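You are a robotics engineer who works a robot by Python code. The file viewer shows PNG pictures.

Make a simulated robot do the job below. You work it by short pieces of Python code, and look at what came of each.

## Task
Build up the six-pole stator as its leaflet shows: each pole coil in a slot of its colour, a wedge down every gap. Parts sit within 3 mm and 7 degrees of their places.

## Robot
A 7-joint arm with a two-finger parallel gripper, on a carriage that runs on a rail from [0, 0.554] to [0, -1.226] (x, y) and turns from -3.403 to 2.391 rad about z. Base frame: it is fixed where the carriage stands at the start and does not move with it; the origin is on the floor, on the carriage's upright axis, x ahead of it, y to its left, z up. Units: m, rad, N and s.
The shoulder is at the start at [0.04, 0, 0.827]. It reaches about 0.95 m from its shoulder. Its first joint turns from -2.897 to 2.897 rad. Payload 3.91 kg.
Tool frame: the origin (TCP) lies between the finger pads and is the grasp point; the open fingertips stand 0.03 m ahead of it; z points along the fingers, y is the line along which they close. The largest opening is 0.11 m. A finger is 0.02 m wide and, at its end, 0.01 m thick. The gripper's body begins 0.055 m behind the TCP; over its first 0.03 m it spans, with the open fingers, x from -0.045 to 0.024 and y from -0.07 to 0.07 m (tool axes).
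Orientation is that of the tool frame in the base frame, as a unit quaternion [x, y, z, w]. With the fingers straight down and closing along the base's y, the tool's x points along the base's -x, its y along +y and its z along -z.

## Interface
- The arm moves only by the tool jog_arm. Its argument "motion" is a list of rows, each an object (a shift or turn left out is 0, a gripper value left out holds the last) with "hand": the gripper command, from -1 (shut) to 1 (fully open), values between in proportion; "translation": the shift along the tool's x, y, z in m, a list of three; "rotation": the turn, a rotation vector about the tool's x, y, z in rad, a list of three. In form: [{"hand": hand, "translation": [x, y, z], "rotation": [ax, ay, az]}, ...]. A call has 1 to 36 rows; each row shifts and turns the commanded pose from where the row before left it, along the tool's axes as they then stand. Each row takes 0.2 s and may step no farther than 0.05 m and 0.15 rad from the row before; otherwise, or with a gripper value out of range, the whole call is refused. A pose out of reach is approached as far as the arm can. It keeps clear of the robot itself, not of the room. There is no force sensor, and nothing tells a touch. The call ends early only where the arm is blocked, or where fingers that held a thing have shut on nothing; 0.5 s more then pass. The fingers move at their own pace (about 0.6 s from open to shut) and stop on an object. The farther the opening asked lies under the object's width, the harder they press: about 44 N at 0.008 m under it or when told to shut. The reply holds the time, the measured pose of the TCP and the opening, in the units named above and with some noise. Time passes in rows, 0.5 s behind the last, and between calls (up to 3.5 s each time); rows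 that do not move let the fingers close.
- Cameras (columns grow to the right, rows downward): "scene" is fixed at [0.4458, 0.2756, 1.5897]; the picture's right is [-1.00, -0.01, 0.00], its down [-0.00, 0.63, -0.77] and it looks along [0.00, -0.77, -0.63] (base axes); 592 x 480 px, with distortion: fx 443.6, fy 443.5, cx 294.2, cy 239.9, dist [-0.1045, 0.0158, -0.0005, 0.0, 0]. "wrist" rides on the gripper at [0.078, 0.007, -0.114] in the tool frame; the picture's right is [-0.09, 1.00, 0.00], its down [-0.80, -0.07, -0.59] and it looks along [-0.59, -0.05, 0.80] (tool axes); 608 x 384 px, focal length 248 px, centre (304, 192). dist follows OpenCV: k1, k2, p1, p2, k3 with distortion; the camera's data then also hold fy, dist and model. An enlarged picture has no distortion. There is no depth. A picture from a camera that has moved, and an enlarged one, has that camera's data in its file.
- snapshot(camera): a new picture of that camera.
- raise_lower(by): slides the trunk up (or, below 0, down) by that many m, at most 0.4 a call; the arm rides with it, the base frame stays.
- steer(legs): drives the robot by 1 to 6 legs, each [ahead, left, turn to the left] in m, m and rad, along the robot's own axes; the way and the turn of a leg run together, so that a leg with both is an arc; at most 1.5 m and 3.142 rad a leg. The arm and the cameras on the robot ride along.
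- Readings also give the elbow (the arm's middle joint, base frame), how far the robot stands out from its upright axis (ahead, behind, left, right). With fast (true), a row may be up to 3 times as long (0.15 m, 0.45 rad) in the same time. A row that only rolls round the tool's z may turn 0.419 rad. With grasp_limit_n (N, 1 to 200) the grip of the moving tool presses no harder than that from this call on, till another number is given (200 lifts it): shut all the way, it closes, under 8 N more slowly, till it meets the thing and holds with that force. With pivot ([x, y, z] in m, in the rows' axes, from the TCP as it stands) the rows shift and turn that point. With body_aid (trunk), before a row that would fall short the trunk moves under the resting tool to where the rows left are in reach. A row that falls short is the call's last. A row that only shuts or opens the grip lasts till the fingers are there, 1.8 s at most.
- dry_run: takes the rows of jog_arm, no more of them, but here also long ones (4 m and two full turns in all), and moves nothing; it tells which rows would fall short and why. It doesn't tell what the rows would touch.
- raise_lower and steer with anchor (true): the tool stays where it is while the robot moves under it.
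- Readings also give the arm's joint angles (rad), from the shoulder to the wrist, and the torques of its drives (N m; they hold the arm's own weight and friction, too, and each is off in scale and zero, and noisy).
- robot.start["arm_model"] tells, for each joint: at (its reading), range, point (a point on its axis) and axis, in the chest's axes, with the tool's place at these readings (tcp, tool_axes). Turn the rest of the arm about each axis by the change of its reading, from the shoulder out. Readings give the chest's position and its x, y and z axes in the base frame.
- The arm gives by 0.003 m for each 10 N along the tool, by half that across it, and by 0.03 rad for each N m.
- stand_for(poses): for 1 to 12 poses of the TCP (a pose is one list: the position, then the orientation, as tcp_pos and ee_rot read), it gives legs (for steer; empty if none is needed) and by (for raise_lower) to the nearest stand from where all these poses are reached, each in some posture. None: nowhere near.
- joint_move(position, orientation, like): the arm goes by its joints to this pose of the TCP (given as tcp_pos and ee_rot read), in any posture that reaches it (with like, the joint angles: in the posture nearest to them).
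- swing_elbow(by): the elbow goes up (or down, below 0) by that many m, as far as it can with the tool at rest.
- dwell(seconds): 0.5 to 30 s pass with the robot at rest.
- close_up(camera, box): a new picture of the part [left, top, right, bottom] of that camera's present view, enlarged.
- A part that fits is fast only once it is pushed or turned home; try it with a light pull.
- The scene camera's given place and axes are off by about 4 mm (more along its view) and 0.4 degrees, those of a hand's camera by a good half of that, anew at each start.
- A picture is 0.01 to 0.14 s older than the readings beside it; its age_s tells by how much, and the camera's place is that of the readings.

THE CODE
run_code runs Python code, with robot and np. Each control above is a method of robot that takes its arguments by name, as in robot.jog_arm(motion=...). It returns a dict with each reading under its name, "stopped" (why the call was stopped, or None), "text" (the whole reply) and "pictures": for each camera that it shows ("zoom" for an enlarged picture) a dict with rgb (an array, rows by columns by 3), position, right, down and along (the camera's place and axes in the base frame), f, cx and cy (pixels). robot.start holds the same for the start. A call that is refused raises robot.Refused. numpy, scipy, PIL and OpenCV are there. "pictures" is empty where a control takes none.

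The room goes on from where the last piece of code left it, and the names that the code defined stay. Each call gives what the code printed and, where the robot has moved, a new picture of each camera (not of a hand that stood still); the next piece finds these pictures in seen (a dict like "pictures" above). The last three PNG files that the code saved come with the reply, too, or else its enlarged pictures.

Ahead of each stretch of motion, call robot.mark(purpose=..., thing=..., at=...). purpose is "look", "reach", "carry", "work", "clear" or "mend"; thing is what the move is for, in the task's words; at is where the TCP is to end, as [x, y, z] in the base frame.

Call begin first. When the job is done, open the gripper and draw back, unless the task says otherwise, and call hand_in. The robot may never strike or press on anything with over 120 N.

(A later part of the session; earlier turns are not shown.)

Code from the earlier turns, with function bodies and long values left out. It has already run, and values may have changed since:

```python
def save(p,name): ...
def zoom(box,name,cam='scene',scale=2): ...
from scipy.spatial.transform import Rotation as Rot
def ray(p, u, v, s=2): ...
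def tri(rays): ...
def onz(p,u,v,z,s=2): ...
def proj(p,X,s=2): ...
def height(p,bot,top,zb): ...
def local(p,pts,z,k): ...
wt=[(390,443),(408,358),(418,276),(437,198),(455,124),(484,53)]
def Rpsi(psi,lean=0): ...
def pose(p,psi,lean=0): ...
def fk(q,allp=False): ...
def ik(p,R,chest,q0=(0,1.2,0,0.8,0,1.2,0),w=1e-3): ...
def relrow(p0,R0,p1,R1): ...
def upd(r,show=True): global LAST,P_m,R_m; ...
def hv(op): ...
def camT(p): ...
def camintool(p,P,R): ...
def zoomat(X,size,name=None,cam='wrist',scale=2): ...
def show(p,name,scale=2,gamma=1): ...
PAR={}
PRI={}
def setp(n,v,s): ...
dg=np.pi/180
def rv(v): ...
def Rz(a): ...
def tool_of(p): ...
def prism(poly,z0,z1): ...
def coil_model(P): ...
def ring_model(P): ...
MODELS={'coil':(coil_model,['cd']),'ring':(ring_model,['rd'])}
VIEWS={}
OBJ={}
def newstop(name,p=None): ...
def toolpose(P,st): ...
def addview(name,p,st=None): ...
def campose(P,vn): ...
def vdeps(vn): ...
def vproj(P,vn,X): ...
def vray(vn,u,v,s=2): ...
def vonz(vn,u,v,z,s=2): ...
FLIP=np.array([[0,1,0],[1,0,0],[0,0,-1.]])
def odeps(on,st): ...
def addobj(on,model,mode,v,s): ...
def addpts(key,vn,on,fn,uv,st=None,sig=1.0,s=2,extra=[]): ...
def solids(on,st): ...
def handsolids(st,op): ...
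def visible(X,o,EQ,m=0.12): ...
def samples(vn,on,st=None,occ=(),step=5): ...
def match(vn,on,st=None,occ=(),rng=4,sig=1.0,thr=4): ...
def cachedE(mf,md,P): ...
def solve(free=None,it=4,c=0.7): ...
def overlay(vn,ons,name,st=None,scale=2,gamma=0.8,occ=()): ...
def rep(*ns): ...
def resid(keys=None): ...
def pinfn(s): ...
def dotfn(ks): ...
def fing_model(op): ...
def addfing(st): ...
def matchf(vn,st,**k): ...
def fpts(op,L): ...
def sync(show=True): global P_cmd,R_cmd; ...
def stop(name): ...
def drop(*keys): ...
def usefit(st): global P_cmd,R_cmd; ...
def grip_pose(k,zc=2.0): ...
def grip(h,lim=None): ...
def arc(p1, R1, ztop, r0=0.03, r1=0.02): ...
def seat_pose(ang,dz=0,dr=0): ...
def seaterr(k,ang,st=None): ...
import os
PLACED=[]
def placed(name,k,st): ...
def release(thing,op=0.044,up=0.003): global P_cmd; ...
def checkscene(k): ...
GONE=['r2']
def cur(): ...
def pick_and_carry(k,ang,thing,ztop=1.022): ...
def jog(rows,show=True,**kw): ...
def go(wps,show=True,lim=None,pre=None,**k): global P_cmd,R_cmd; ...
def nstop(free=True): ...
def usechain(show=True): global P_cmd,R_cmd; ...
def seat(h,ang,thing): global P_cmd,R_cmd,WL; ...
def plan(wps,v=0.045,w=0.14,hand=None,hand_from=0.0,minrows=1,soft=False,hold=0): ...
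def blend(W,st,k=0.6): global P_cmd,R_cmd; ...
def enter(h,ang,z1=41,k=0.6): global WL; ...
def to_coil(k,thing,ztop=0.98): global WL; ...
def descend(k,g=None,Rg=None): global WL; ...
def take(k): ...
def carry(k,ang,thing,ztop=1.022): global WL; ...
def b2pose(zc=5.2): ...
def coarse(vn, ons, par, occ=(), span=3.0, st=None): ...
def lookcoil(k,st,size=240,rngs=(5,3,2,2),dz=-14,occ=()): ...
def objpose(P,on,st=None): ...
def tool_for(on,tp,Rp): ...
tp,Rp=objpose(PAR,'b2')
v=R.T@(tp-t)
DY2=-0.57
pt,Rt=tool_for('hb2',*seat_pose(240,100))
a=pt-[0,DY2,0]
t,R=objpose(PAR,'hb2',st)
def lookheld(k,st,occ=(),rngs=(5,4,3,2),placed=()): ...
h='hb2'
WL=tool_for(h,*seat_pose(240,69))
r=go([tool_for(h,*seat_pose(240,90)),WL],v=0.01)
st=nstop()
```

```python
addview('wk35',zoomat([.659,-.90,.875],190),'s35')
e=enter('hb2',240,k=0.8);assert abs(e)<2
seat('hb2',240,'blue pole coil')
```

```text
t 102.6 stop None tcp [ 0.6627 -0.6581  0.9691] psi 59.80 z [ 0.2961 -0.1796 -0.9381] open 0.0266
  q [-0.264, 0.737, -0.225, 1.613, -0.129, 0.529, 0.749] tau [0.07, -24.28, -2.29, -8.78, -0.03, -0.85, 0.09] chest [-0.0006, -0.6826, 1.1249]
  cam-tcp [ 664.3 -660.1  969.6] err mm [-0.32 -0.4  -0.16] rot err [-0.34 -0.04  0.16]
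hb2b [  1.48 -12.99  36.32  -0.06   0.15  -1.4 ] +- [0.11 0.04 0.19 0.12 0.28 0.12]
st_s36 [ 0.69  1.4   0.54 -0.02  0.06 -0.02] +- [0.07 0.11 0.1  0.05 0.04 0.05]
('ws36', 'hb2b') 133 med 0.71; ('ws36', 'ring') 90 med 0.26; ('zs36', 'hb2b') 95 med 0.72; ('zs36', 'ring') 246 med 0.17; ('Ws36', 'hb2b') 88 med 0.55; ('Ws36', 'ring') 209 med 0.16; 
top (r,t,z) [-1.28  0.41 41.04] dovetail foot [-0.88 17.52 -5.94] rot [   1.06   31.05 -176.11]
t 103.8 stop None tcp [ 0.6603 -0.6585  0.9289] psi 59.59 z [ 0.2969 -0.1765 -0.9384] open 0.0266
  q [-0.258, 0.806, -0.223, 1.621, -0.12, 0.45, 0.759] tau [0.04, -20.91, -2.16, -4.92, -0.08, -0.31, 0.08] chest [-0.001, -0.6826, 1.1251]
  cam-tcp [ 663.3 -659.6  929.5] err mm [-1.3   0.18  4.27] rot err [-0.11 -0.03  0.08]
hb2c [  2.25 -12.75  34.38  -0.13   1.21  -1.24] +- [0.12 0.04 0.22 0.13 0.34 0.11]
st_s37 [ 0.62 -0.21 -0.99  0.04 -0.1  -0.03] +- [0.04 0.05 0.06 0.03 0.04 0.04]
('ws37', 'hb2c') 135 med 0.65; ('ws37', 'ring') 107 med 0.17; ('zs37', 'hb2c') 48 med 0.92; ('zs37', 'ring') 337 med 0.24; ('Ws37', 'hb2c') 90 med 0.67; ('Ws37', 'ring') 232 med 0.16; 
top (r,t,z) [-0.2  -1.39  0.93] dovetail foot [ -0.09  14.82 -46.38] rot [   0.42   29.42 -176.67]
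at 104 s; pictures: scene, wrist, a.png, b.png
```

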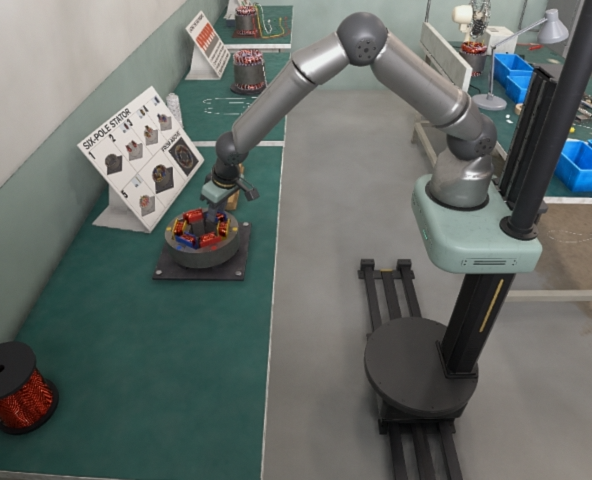

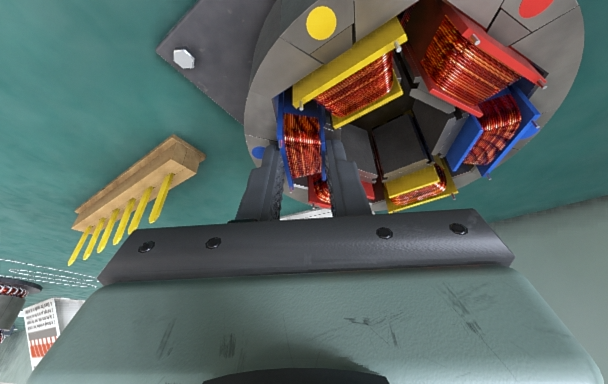

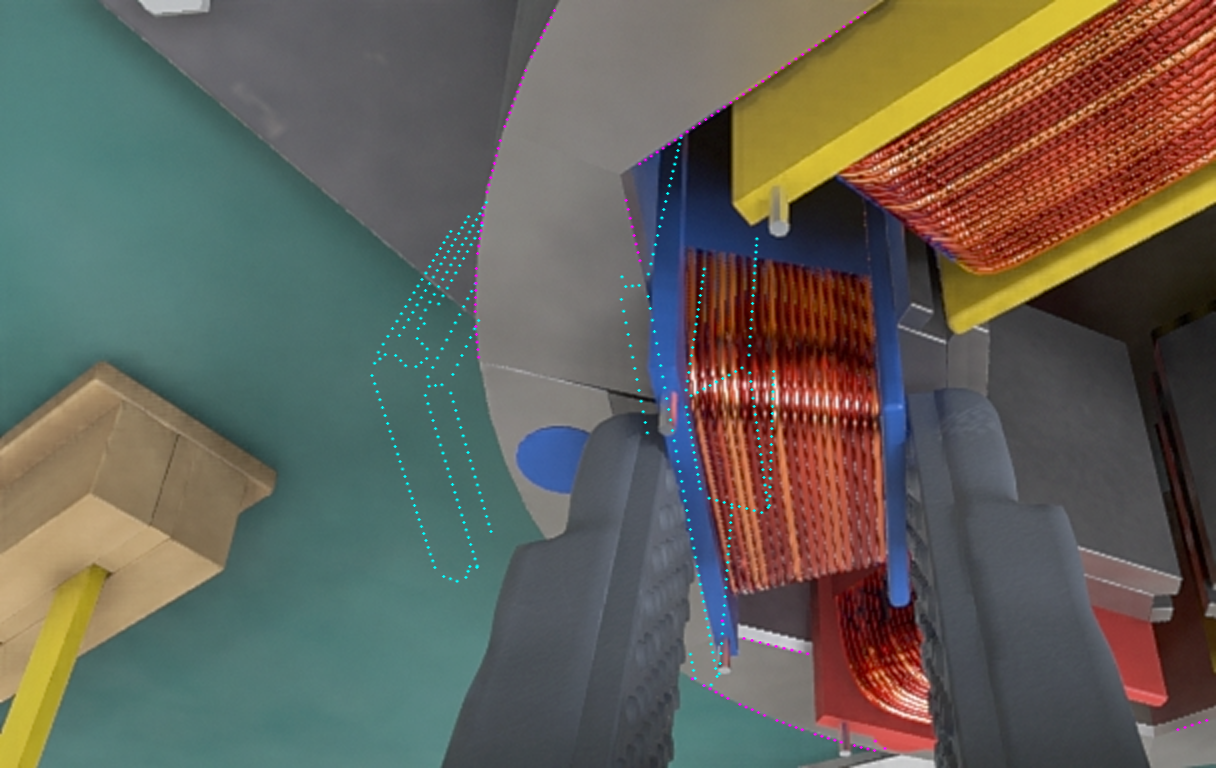

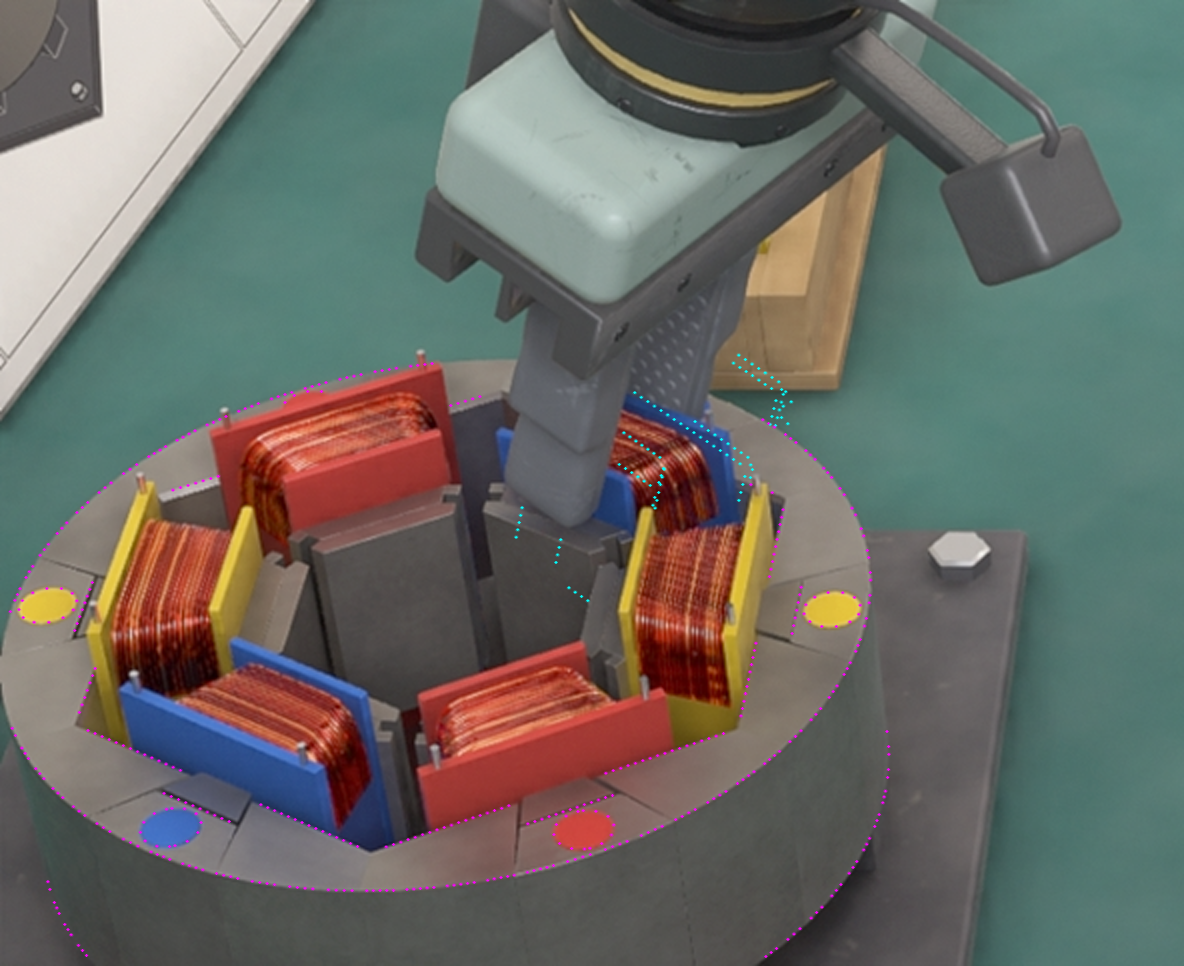

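```python
for s,o in (('s36','hb2b'),('s37','hb2c')):
    drop(*[(v+s,o) for v in 'wzW']);addobj(o,'coil','held',PAR['hb2'],[1,.3,1,1,2,1]);OBJ[o]['R0']=OBJ['hb2']['R0']
lookheld('hb2c','s37',placed=PLACED);seaterr('hb2c',240,'s37');placed('p240','hb2c','s37')
WD=dict(L=80,hw=6,ht=1.5,tl=4.5,tw=3.8,tt=0.5)
setp('wd',list(WD.values()),[3,.7,.4,1.5,1,.4])
def wedge_model(P):
    L,hw,ht,tl,tw,tt=P['wd'];E=[];C=[(1,1),(1,-1),(-1,-1),(-1,1)];V=[]
    for i,(a,b) in enumerate(C):
        q=[[a*tt,b*tw,0],[a*ht,b*hw,-tl],[a*ht,b*hw,-L+tl],[a*tt,b*tw,-L]];V+=q
        E+=[q[0:2],q[1:3],q[2:4]];c,d=C[(i+1)%4]
        E+=[[q[0],[c*tt,d*tw,0]],[q[3],[c*tt,d*tw,-L]]]
    return np.array(E,float),[np.array(V,float)]
setp('kd',[20,126,14,122,4,27],[1,3,1,3,1,2])
def rack_model(P):
    a,b,c,d,h0,h1=P['kd'];E=[]
    p=[(-c,-d),(c,-d),(c,d),(-c,d)]
    for i in range(4): E.append([[*p[i],h1],[*p[(i+1)%4],h1]]);E.append([[*p[i],h1],[*p[i],h0]])
    q=[(-a,-b),(a,-b),(a,b),(-a,b)]
    for i in range(4): E.append([[*q[i],h0],[*q[(i+1)%4],h0]]);E.append([[*q[i],0],[*q[(i+1)%4],0]])
    return np.array(E,float),[prism(p,h0,h1),prism(q,0,h0)]
MODELS['wedge']=(wedge_model,['wd']);MODELS['rack']=(rack_model,['kd'])
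zt=PAR['zt'][0]
print([vonz('zw',*q,zt) for q in [(323,785),(482,789)]],[vonz('zw',*q,zt+4) for q in [(323,770),(483,773),(581,266)]])
print([vonz('zw',*q,zt+27) for q in [(336,691),(447,693),(553,191)]])
print('rack top corner',tri([vray('zw',447,693),vray('w1k',800,221)]),tri([vray('zw',336,691),vray('w1k',873,361)]))
print('tops',tri([vray('zw',390,443),vray('w1k',679,560)]),tri([vray('zw',408,358),vray('w1k',426,654)]))
print([vonz('zw',*q,zt+85) for q in wt])
show(VIEWS['wk35']['p'],'b.png');show(VIEWS['wk34']['p'],'c.png')
```

```text
hb2c [  1.72 -13.31  35.76   0.16  -0.06  -0.08] +- [0.08 0.03 0.12 0.14 0.19 0.07]
st_s37 [ 0.65 -0.21 -0.94  0.03 -0.07 -0.01] +- [0.04 0.06 0.06 0.04 0.04 0.04]
('ws37', 'hb2c') 165 med 0.28; ('ws37', 'ring') 122 med 0.19; ('zs37', 'hb2c') 78 med 0.23; ('zs37', 'ring') 380 med 0.21; ('Ws37', 'hb2c') 95 med 0.30; ('Ws37', 'ring') 245 med 0.16; 
top (r,t,z) [ 0.37 -0.4  -0.14] dovetail foot [  0.57  -0.22 -50.14] rot [ 0.22 -0.23 -0.04]
[array([ 681.8876, -803.6706,  820.5783]), array([ 641.6802, -802.2445,  820.5783])] [array([ 681.5799, -804.5418,  824.5783]), array([ 641.2265, -803.5424,  824.5783]), array([  641.6625, -1053.8844,   824.5783])]
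[array([ 676.0903, -806.0478,  847.5783]), array([ 648.3757, -805.3744,  847.5783]), array([  648.139 , -1056.1999,   847.5783])]
rack top corner (array([ 647.7827, -801.6803,  850.1962]), [0.1029, 0.1029]) (array([ 675.2379, -801.6152,  850.7075]), [0.0953, 0.0953])
tops (array([ 659.0864, -825.722 ,  907.2165]), [0.2308, 0.2308]) (array([ 659.5303, -865.5692,  906.9976]), [0.4632, 0.4632])
[array([ 659.801 , -828.6267,  905.5783]), array([ 660.3897, -868.5314,  905.5783]), array([ 662.8759, -908.8558,  905.5783]), array([ 662.8597, -949.0254,  905.5783]), array([ 662.8505, -988.8677,  905.5783]), array([  659.624 , -1028.807 ,   905.5783])]
at 104 s; pictures: a.png, b.png, c.png
```

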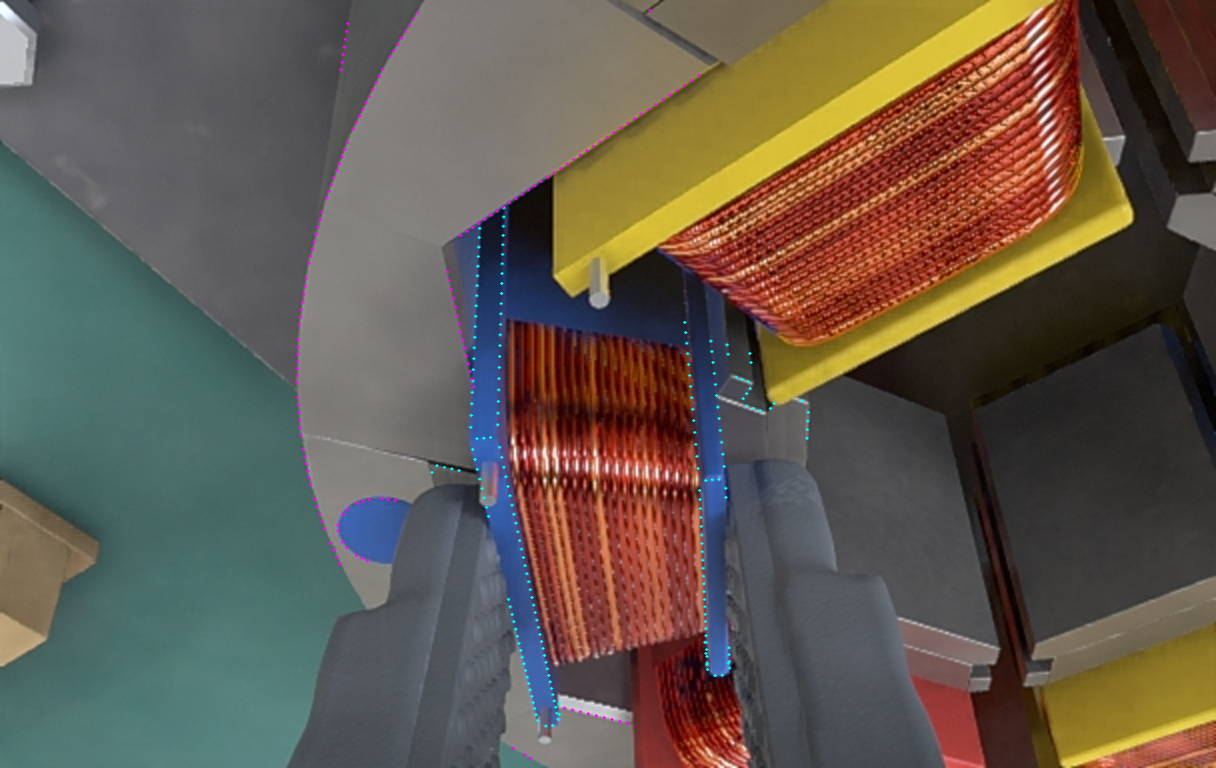

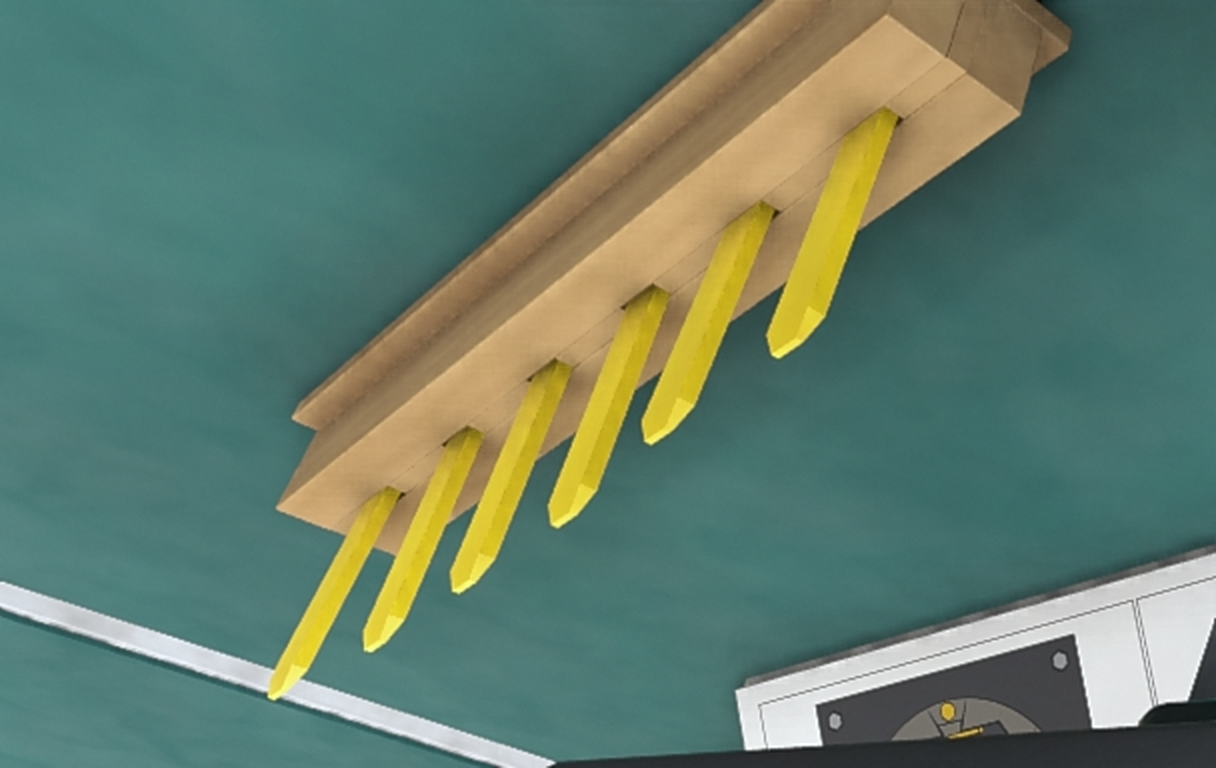

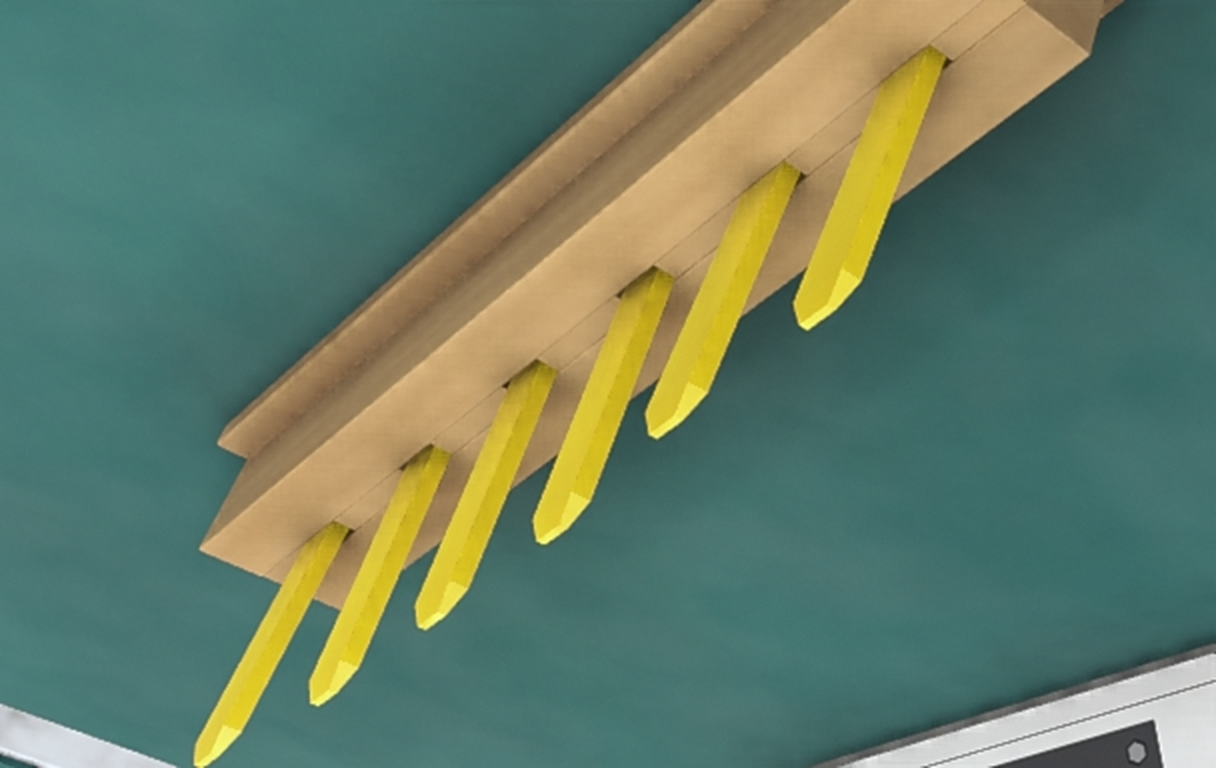

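```python
setp('kd',[20,125,13.8,125,5,30],[1,2,1,2,1,1])
addobj('rack','rack','free',[661.5,-926.5,zt,0,0,0],[3,3,.5,.1,.1,1])
WN=['k%d'%i for i in range(1,7)]
for n,q in zip(WN,wt):
    p=vonz('zw',*q,907.1);addobj(n,'wedge','free',[*p,0,np.degrees((p[0]-661.4)/68),0],[3,3,2,2,3,3])
KV=[('zk34','s34'),('wk34','s34'),('wk35','s35'),('w1k','s1'),('zw',None)]
for rng in (5,3,2,2):
    for v,s in KV:
        for o in WN+['rack']:
            if v=='w1k' and o in WN[2:]: continue
            if v=='zk34': continue
            match(v,o,s,occ=WN+['rack'],rng=rng)
    solve(WN+['rack','kd','wd'],c=rng/3,it=3)
rep(*WN,'rack','kd','wd');resid([(v,o) for v,_ in KV for o in WN+['rack']])
overlay('wk35',WN+['rack'],'a.png');overlay('zw',WN+['rack'],'b.png');
```

```text
k1 [ 660.06 -826.82  906.19    0.22   -1.14   -0.02] +- [0.07 0.12 0.2  0.22 0.13 0.32]
k2 [ 660.05 -866.89  906.18    0.24   -1.11   -0.01] +- [0.08 0.15 0.2  0.27 0.14 0.31]
k3 [ 663.51 -907.48  905.93   -0.78    0.98   -0.13] +- [0.25 0.9  0.56 1.39 0.41 0.32]
k4 [ 663.54 -947.84  905.84   -0.6     1.07   -0.22] +- [0.26 1.05 0.59 1.5  0.39 0.32]
k5 [ 663.49 -987.89  905.85   -0.58    1.1    -0.28] +- [0.29 1.26 0.64 1.6  0.38 0.33]
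k6 [  660.   -1027.45   906.17    -0.39    -1.22    -0.42] +- [0.32 1.59 0.77 1.73 0.34 0.34]
rack [ 661.62 -926.9   821.13   -0.07    0.02   -0.06] +- [0.08 0.29 0.2  0.08 0.08 0.03]
kd [ 19.98 125.21  13.99 125.15   4.8   29.14] +- [0.06 0.3  0.03 0.32 0.13 0.15]
wd [80.    6.04  1.56  5.81  2.48  0.2 ] +- [3.   0.05 0.01 0.28 0.2  0.05]
('wk34', 'k1') 85 med 0.17; ('wk34', 'k2') 86 med 0.20; ('wk34', 'k3') 81 med 0.12; ('wk34', 'k4') 81 med 0.15; ('wk34', 'k5') 80 med 0.17; ('wk34', 'k6') 73 med 0.17; ('wk34', 'rack') 156 med 0.17; ('wk35', 'k1') 77 med 0.18; ('wk35', 'k2') 74 med 0.16; ('wk35', 'k3') 70 med 0.13; ('wk35', 'k4') 70 med 0.16; ('wk35', 'k5') 70 med 0.13; ('wk35', 'k6') 67 med 0.18; ('wk35', 'rack') 183 med 0.12; ('w1k', 'k1') 74 med 0.25; ('w1k', 'k2') 72 med 0.21; ('w1k', 'rack') 113 med 0.20; ('zw', 'k1') 57 med 0.21; ('zw', 'k2') 57 med 0.21; ('zw', 'k3') 47 med 0.15; ('zw', 'k4') 55 med 0.17; ('zw', 'k5') 53 med 0.15; ('zw', 'k6') 49 med 0.21; ('zw', 'rack') 219 med 0.21;
at 104 s; pictures: a.png, b.png
```

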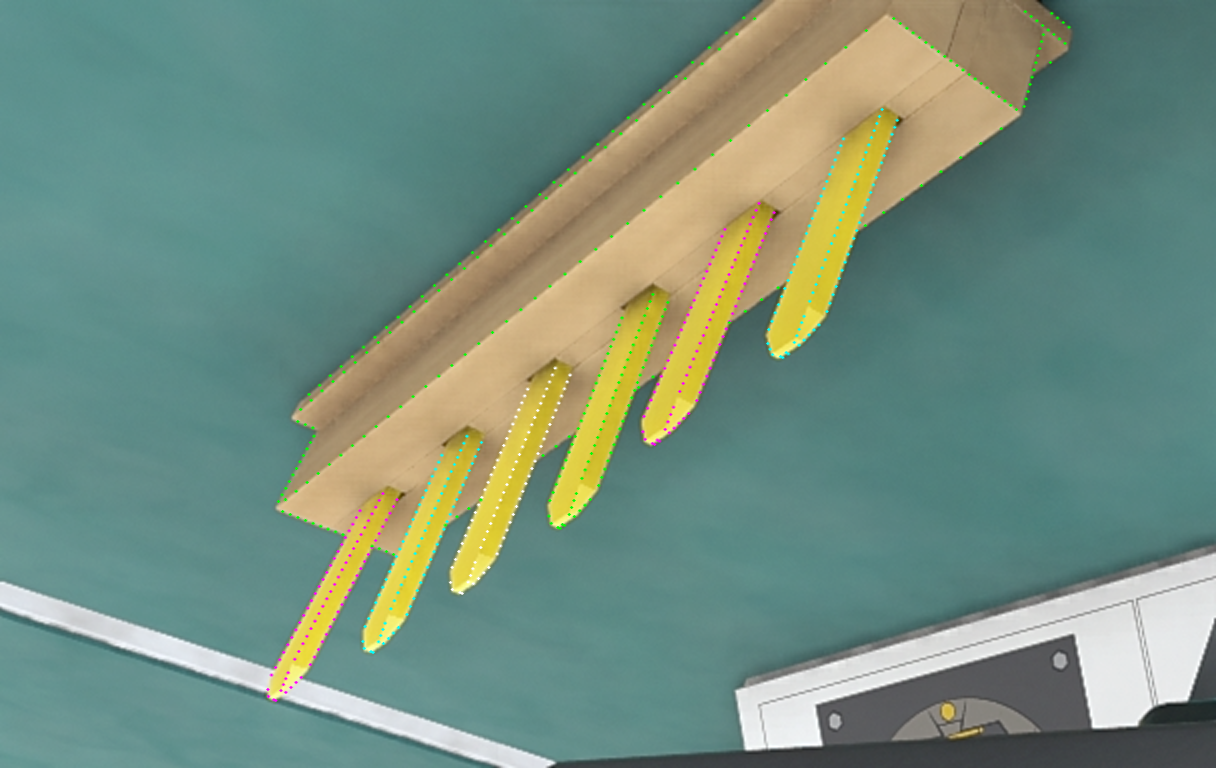

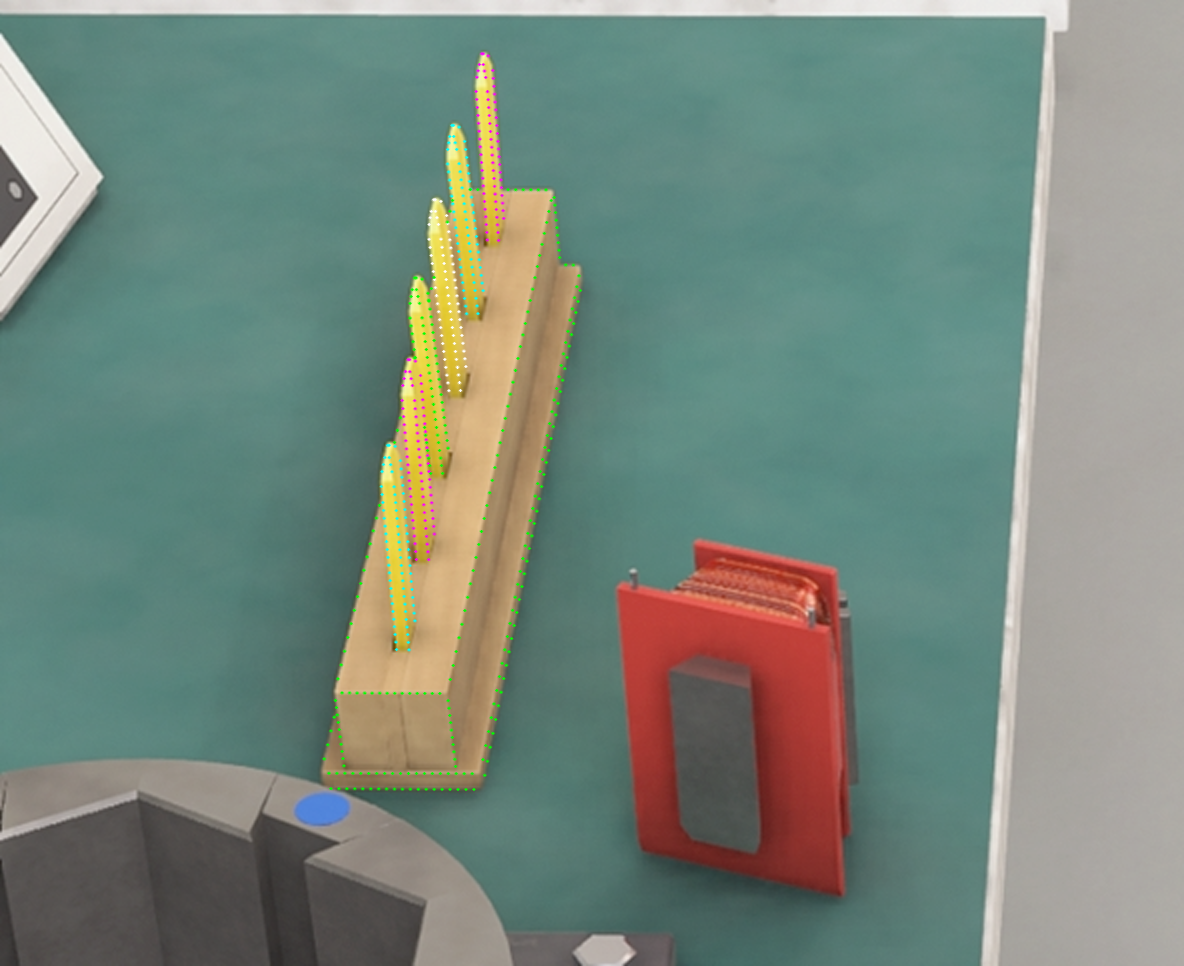

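```python
for i,n in enumerate(WN): PRI[n][0][[1,2,3]]=[-826.9-40*i,906.3,0];PRI[n][1][[1,2,3]]=[.6,.6,.4]
solve(WN)
GD=14.5
def wedge_grip(n):
    t,R=objpose(PAR,n);c=t+R@[0,0,-10];x=0.7*PAR['rack'][0]+0.3*c[0]
    return np.array([x,c[1],t[2]-GD+30])/1000,Rpsi(0)
def lookwedge(n,st,rngs=(4,3,2,2),free=()):
    left=[k for k in WN if k not in GONE];occ=left+['rack'];t,R=objpose(PAR,n)
    addview('w'+st,zoomat((t+[0,0,-22])/1000,170),st);addview('z'+st,zoomat((t+[0,0,-15])/1000,95,None,'scene'));addview('W'+st,zoom([120,0,488,232],'c.png','wrist'),st);os.remove('c.png')
    coarse('w'+st,[n,'rack'],'st_'+st,occ,3.5)
    for rng in rngs:
        for o in left[:2]+['rack']: match('w'+st,o,rng=rng,occ=occ)
        match('W'+st,'rack',rng=rng,occ=occ);match('W'+st,'ring',rng=rng,occ=PLACED);match('z'+st,n,st,rng=rng,occ=occ);matchf('z'+st,st,rng=rng,sig=2,occ=occ)
        solve([n,'st_'+st]+list(free),c=rng/3)
    rep(n,'st_'+st);resid([('w'+st,n),('w'+st,'rack'),('z'+st,n)])
    overlay('w'+st,[n,'rack'],'a.png',occ=occ)
def to_wedge(n,ztop=0.965,hand_from=0.0):
    global WL
    g,Rg=wedge_grip(n);WL=(g+[0,0,0.025],Rg)
    robot.mark(purpose='reach',thing='wedge',at=g.tolist())
    r=go(arc(*WL,ztop,r0=0.02,r1=0.018),soft=True,hand=hv(0.018),hand_from=hand_from)
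    lookwedge(n,nstop());print('landing',toolpose(PAR,cur())[0]-WL[0]*1000)
P_cmd,R_cmd=WL
r=release('blue pole coil',0.040)
to_wedge('k1',0.978,0.45)
```

```text
t 104.6 stop None tcp [ 0.6621 -0.6585  0.9286] psi 59.59 z [ 0.2969 -0.1765 -0.9384] open 0.0405
  q [-0.26, 0.806, -0.225, 1.621, -0.12, 0.45, 0.761] tau [0.56, -21.78, -2.45, -6.09, -0.03, -0.54, 0.15] chest [-0.001, -0.6825, 1.1249]
t 108.0 stop None tcp [ 0.6586 -0.8272  0.9468] psi -0.00 z [ 0.0014  0.0014 -1.    ] open 0.0185
  q [0.059, 0.918, -0.295, 1.299, 0.286, 0.963, 1.168] tau [0.43, -24.23, -2.98, -6.63, 0.04, -0.36, 0.14] chest [-0.001, -0.6825, 1.125]
  cam-tcp [ 659.9 -826.2  947. ] err mm [-1.31  0.57  0.32] rot err [-0.1  -0.13 -0.04]
k1 [ 660.03 -826.76  906.2     0.09   -1.21   -0.11] +- [0.05 0.09 0.14 0.15 0.07 0.2 ]
st_s38 [ 0.52 -0.76  0.02  0.    0.04 -0.06] +- [0.06 0.15 0.34 0.07 0.04 0.04]
('ws38', 'k1') 65 med 0.22; ('ws38', 'rack') 81 med 0.17; ('zs38', 'k1') 57 med 0.16; 
landing [-0.7921 -0.1938  0.339 ]
at 108 s; pictures: scene, wrist, a.png
```

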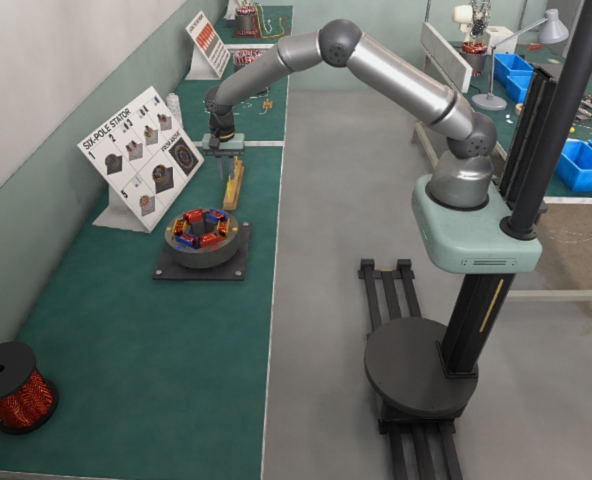

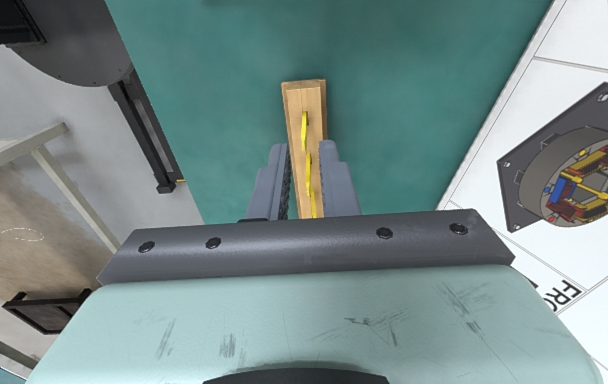

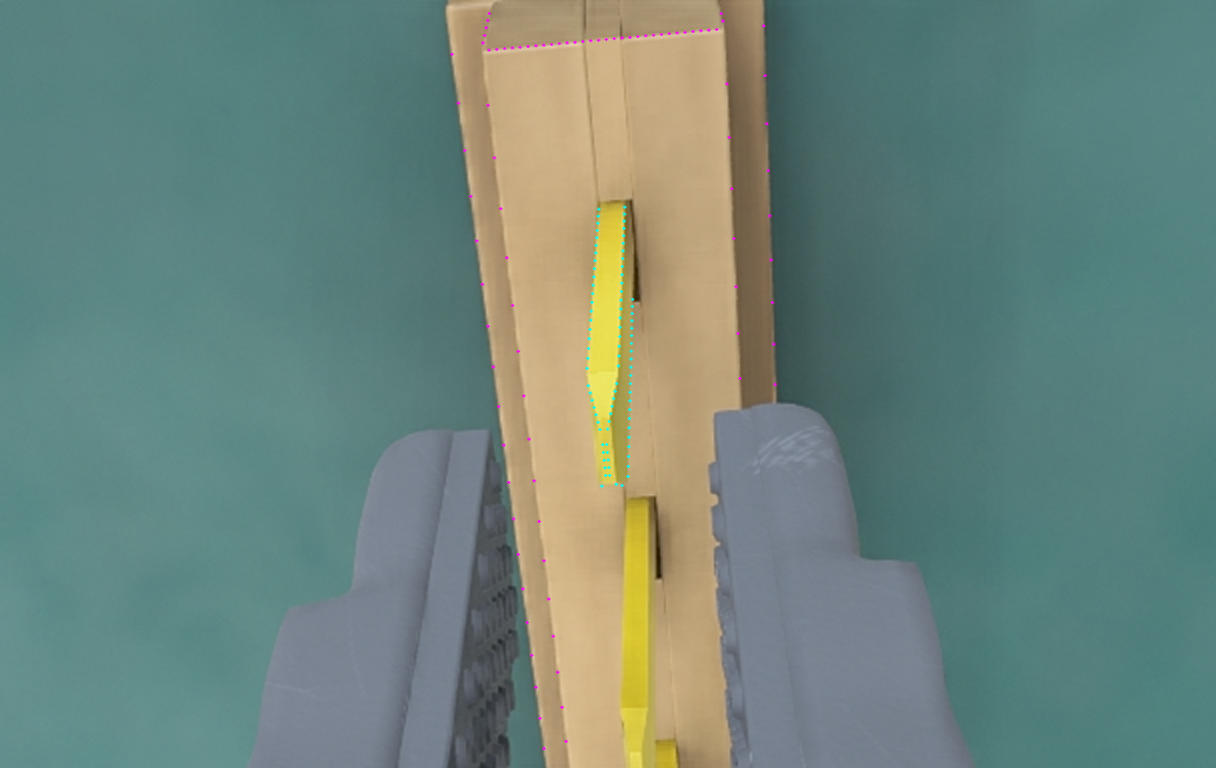

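```python
addview('zP',zoomat([.702,-.616,.895],95,None,'scene'))
for rng in (4,3,2):
    for o in PLACED: match('zP',o,occ=PLACED+['ring'],rng=rng)
    for v in ('Ws34','Ws35','ws34','ws35','Ws37'):
        for o in PLACED[:5]: match(v,o,occ=PLACED[:5]+['ring','hb2'],rng=rng)
    solve(PLACED,c=rng/3)
for o in PLACED: print(o,end=' ');seaterr(o,int(o[1:]))
overlay('zP',PLACED,'a.png',occ=['ring'])
addview('wtip',zoomat([.660,-.8268,.902],100,'b.png'),cur())
p=zoom([490,75,608,240],'c.png','wrist')
```

```text
p300 top (r,t,z) [-0.54  0.23 -0.02] dovetail foot [ -0.32   0.24 -50.02] rot [ 0.01 -0.26 -0.3 ]
p120 top (r,t,z) [ 0.06 -0.34 -0.04] dovetail foot [  0.03  -0.35 -50.04] rot [-0.01  0.03 -0.  ]
p0 top (r,t,z) [-0.62  0.06 -0.05] dovetail foot [ -0.4    0.08 -50.05] rot [ 0.02 -0.25  0.17]
p180 top (r,t,z) [ 0.19  0.4  -0.26] dovetail foot [  0.19   0.46 -50.26] rot [ 0.06 -0.    0.14]
p60 top (r,t,z) [-0.72 -0.06 -0.03] dovetail foot [ -0.64  -0.26 -50.03] rot [-0.23 -0.09 -0.39]
p240 top (r,t,z) [ 0.46 -0.33  0.05] dovetail foot [  0.95  -0.13 -49.95] rot [ 0.23 -0.56  0.03]
at 108 s; pictures: a.png, b.png, c.png
```

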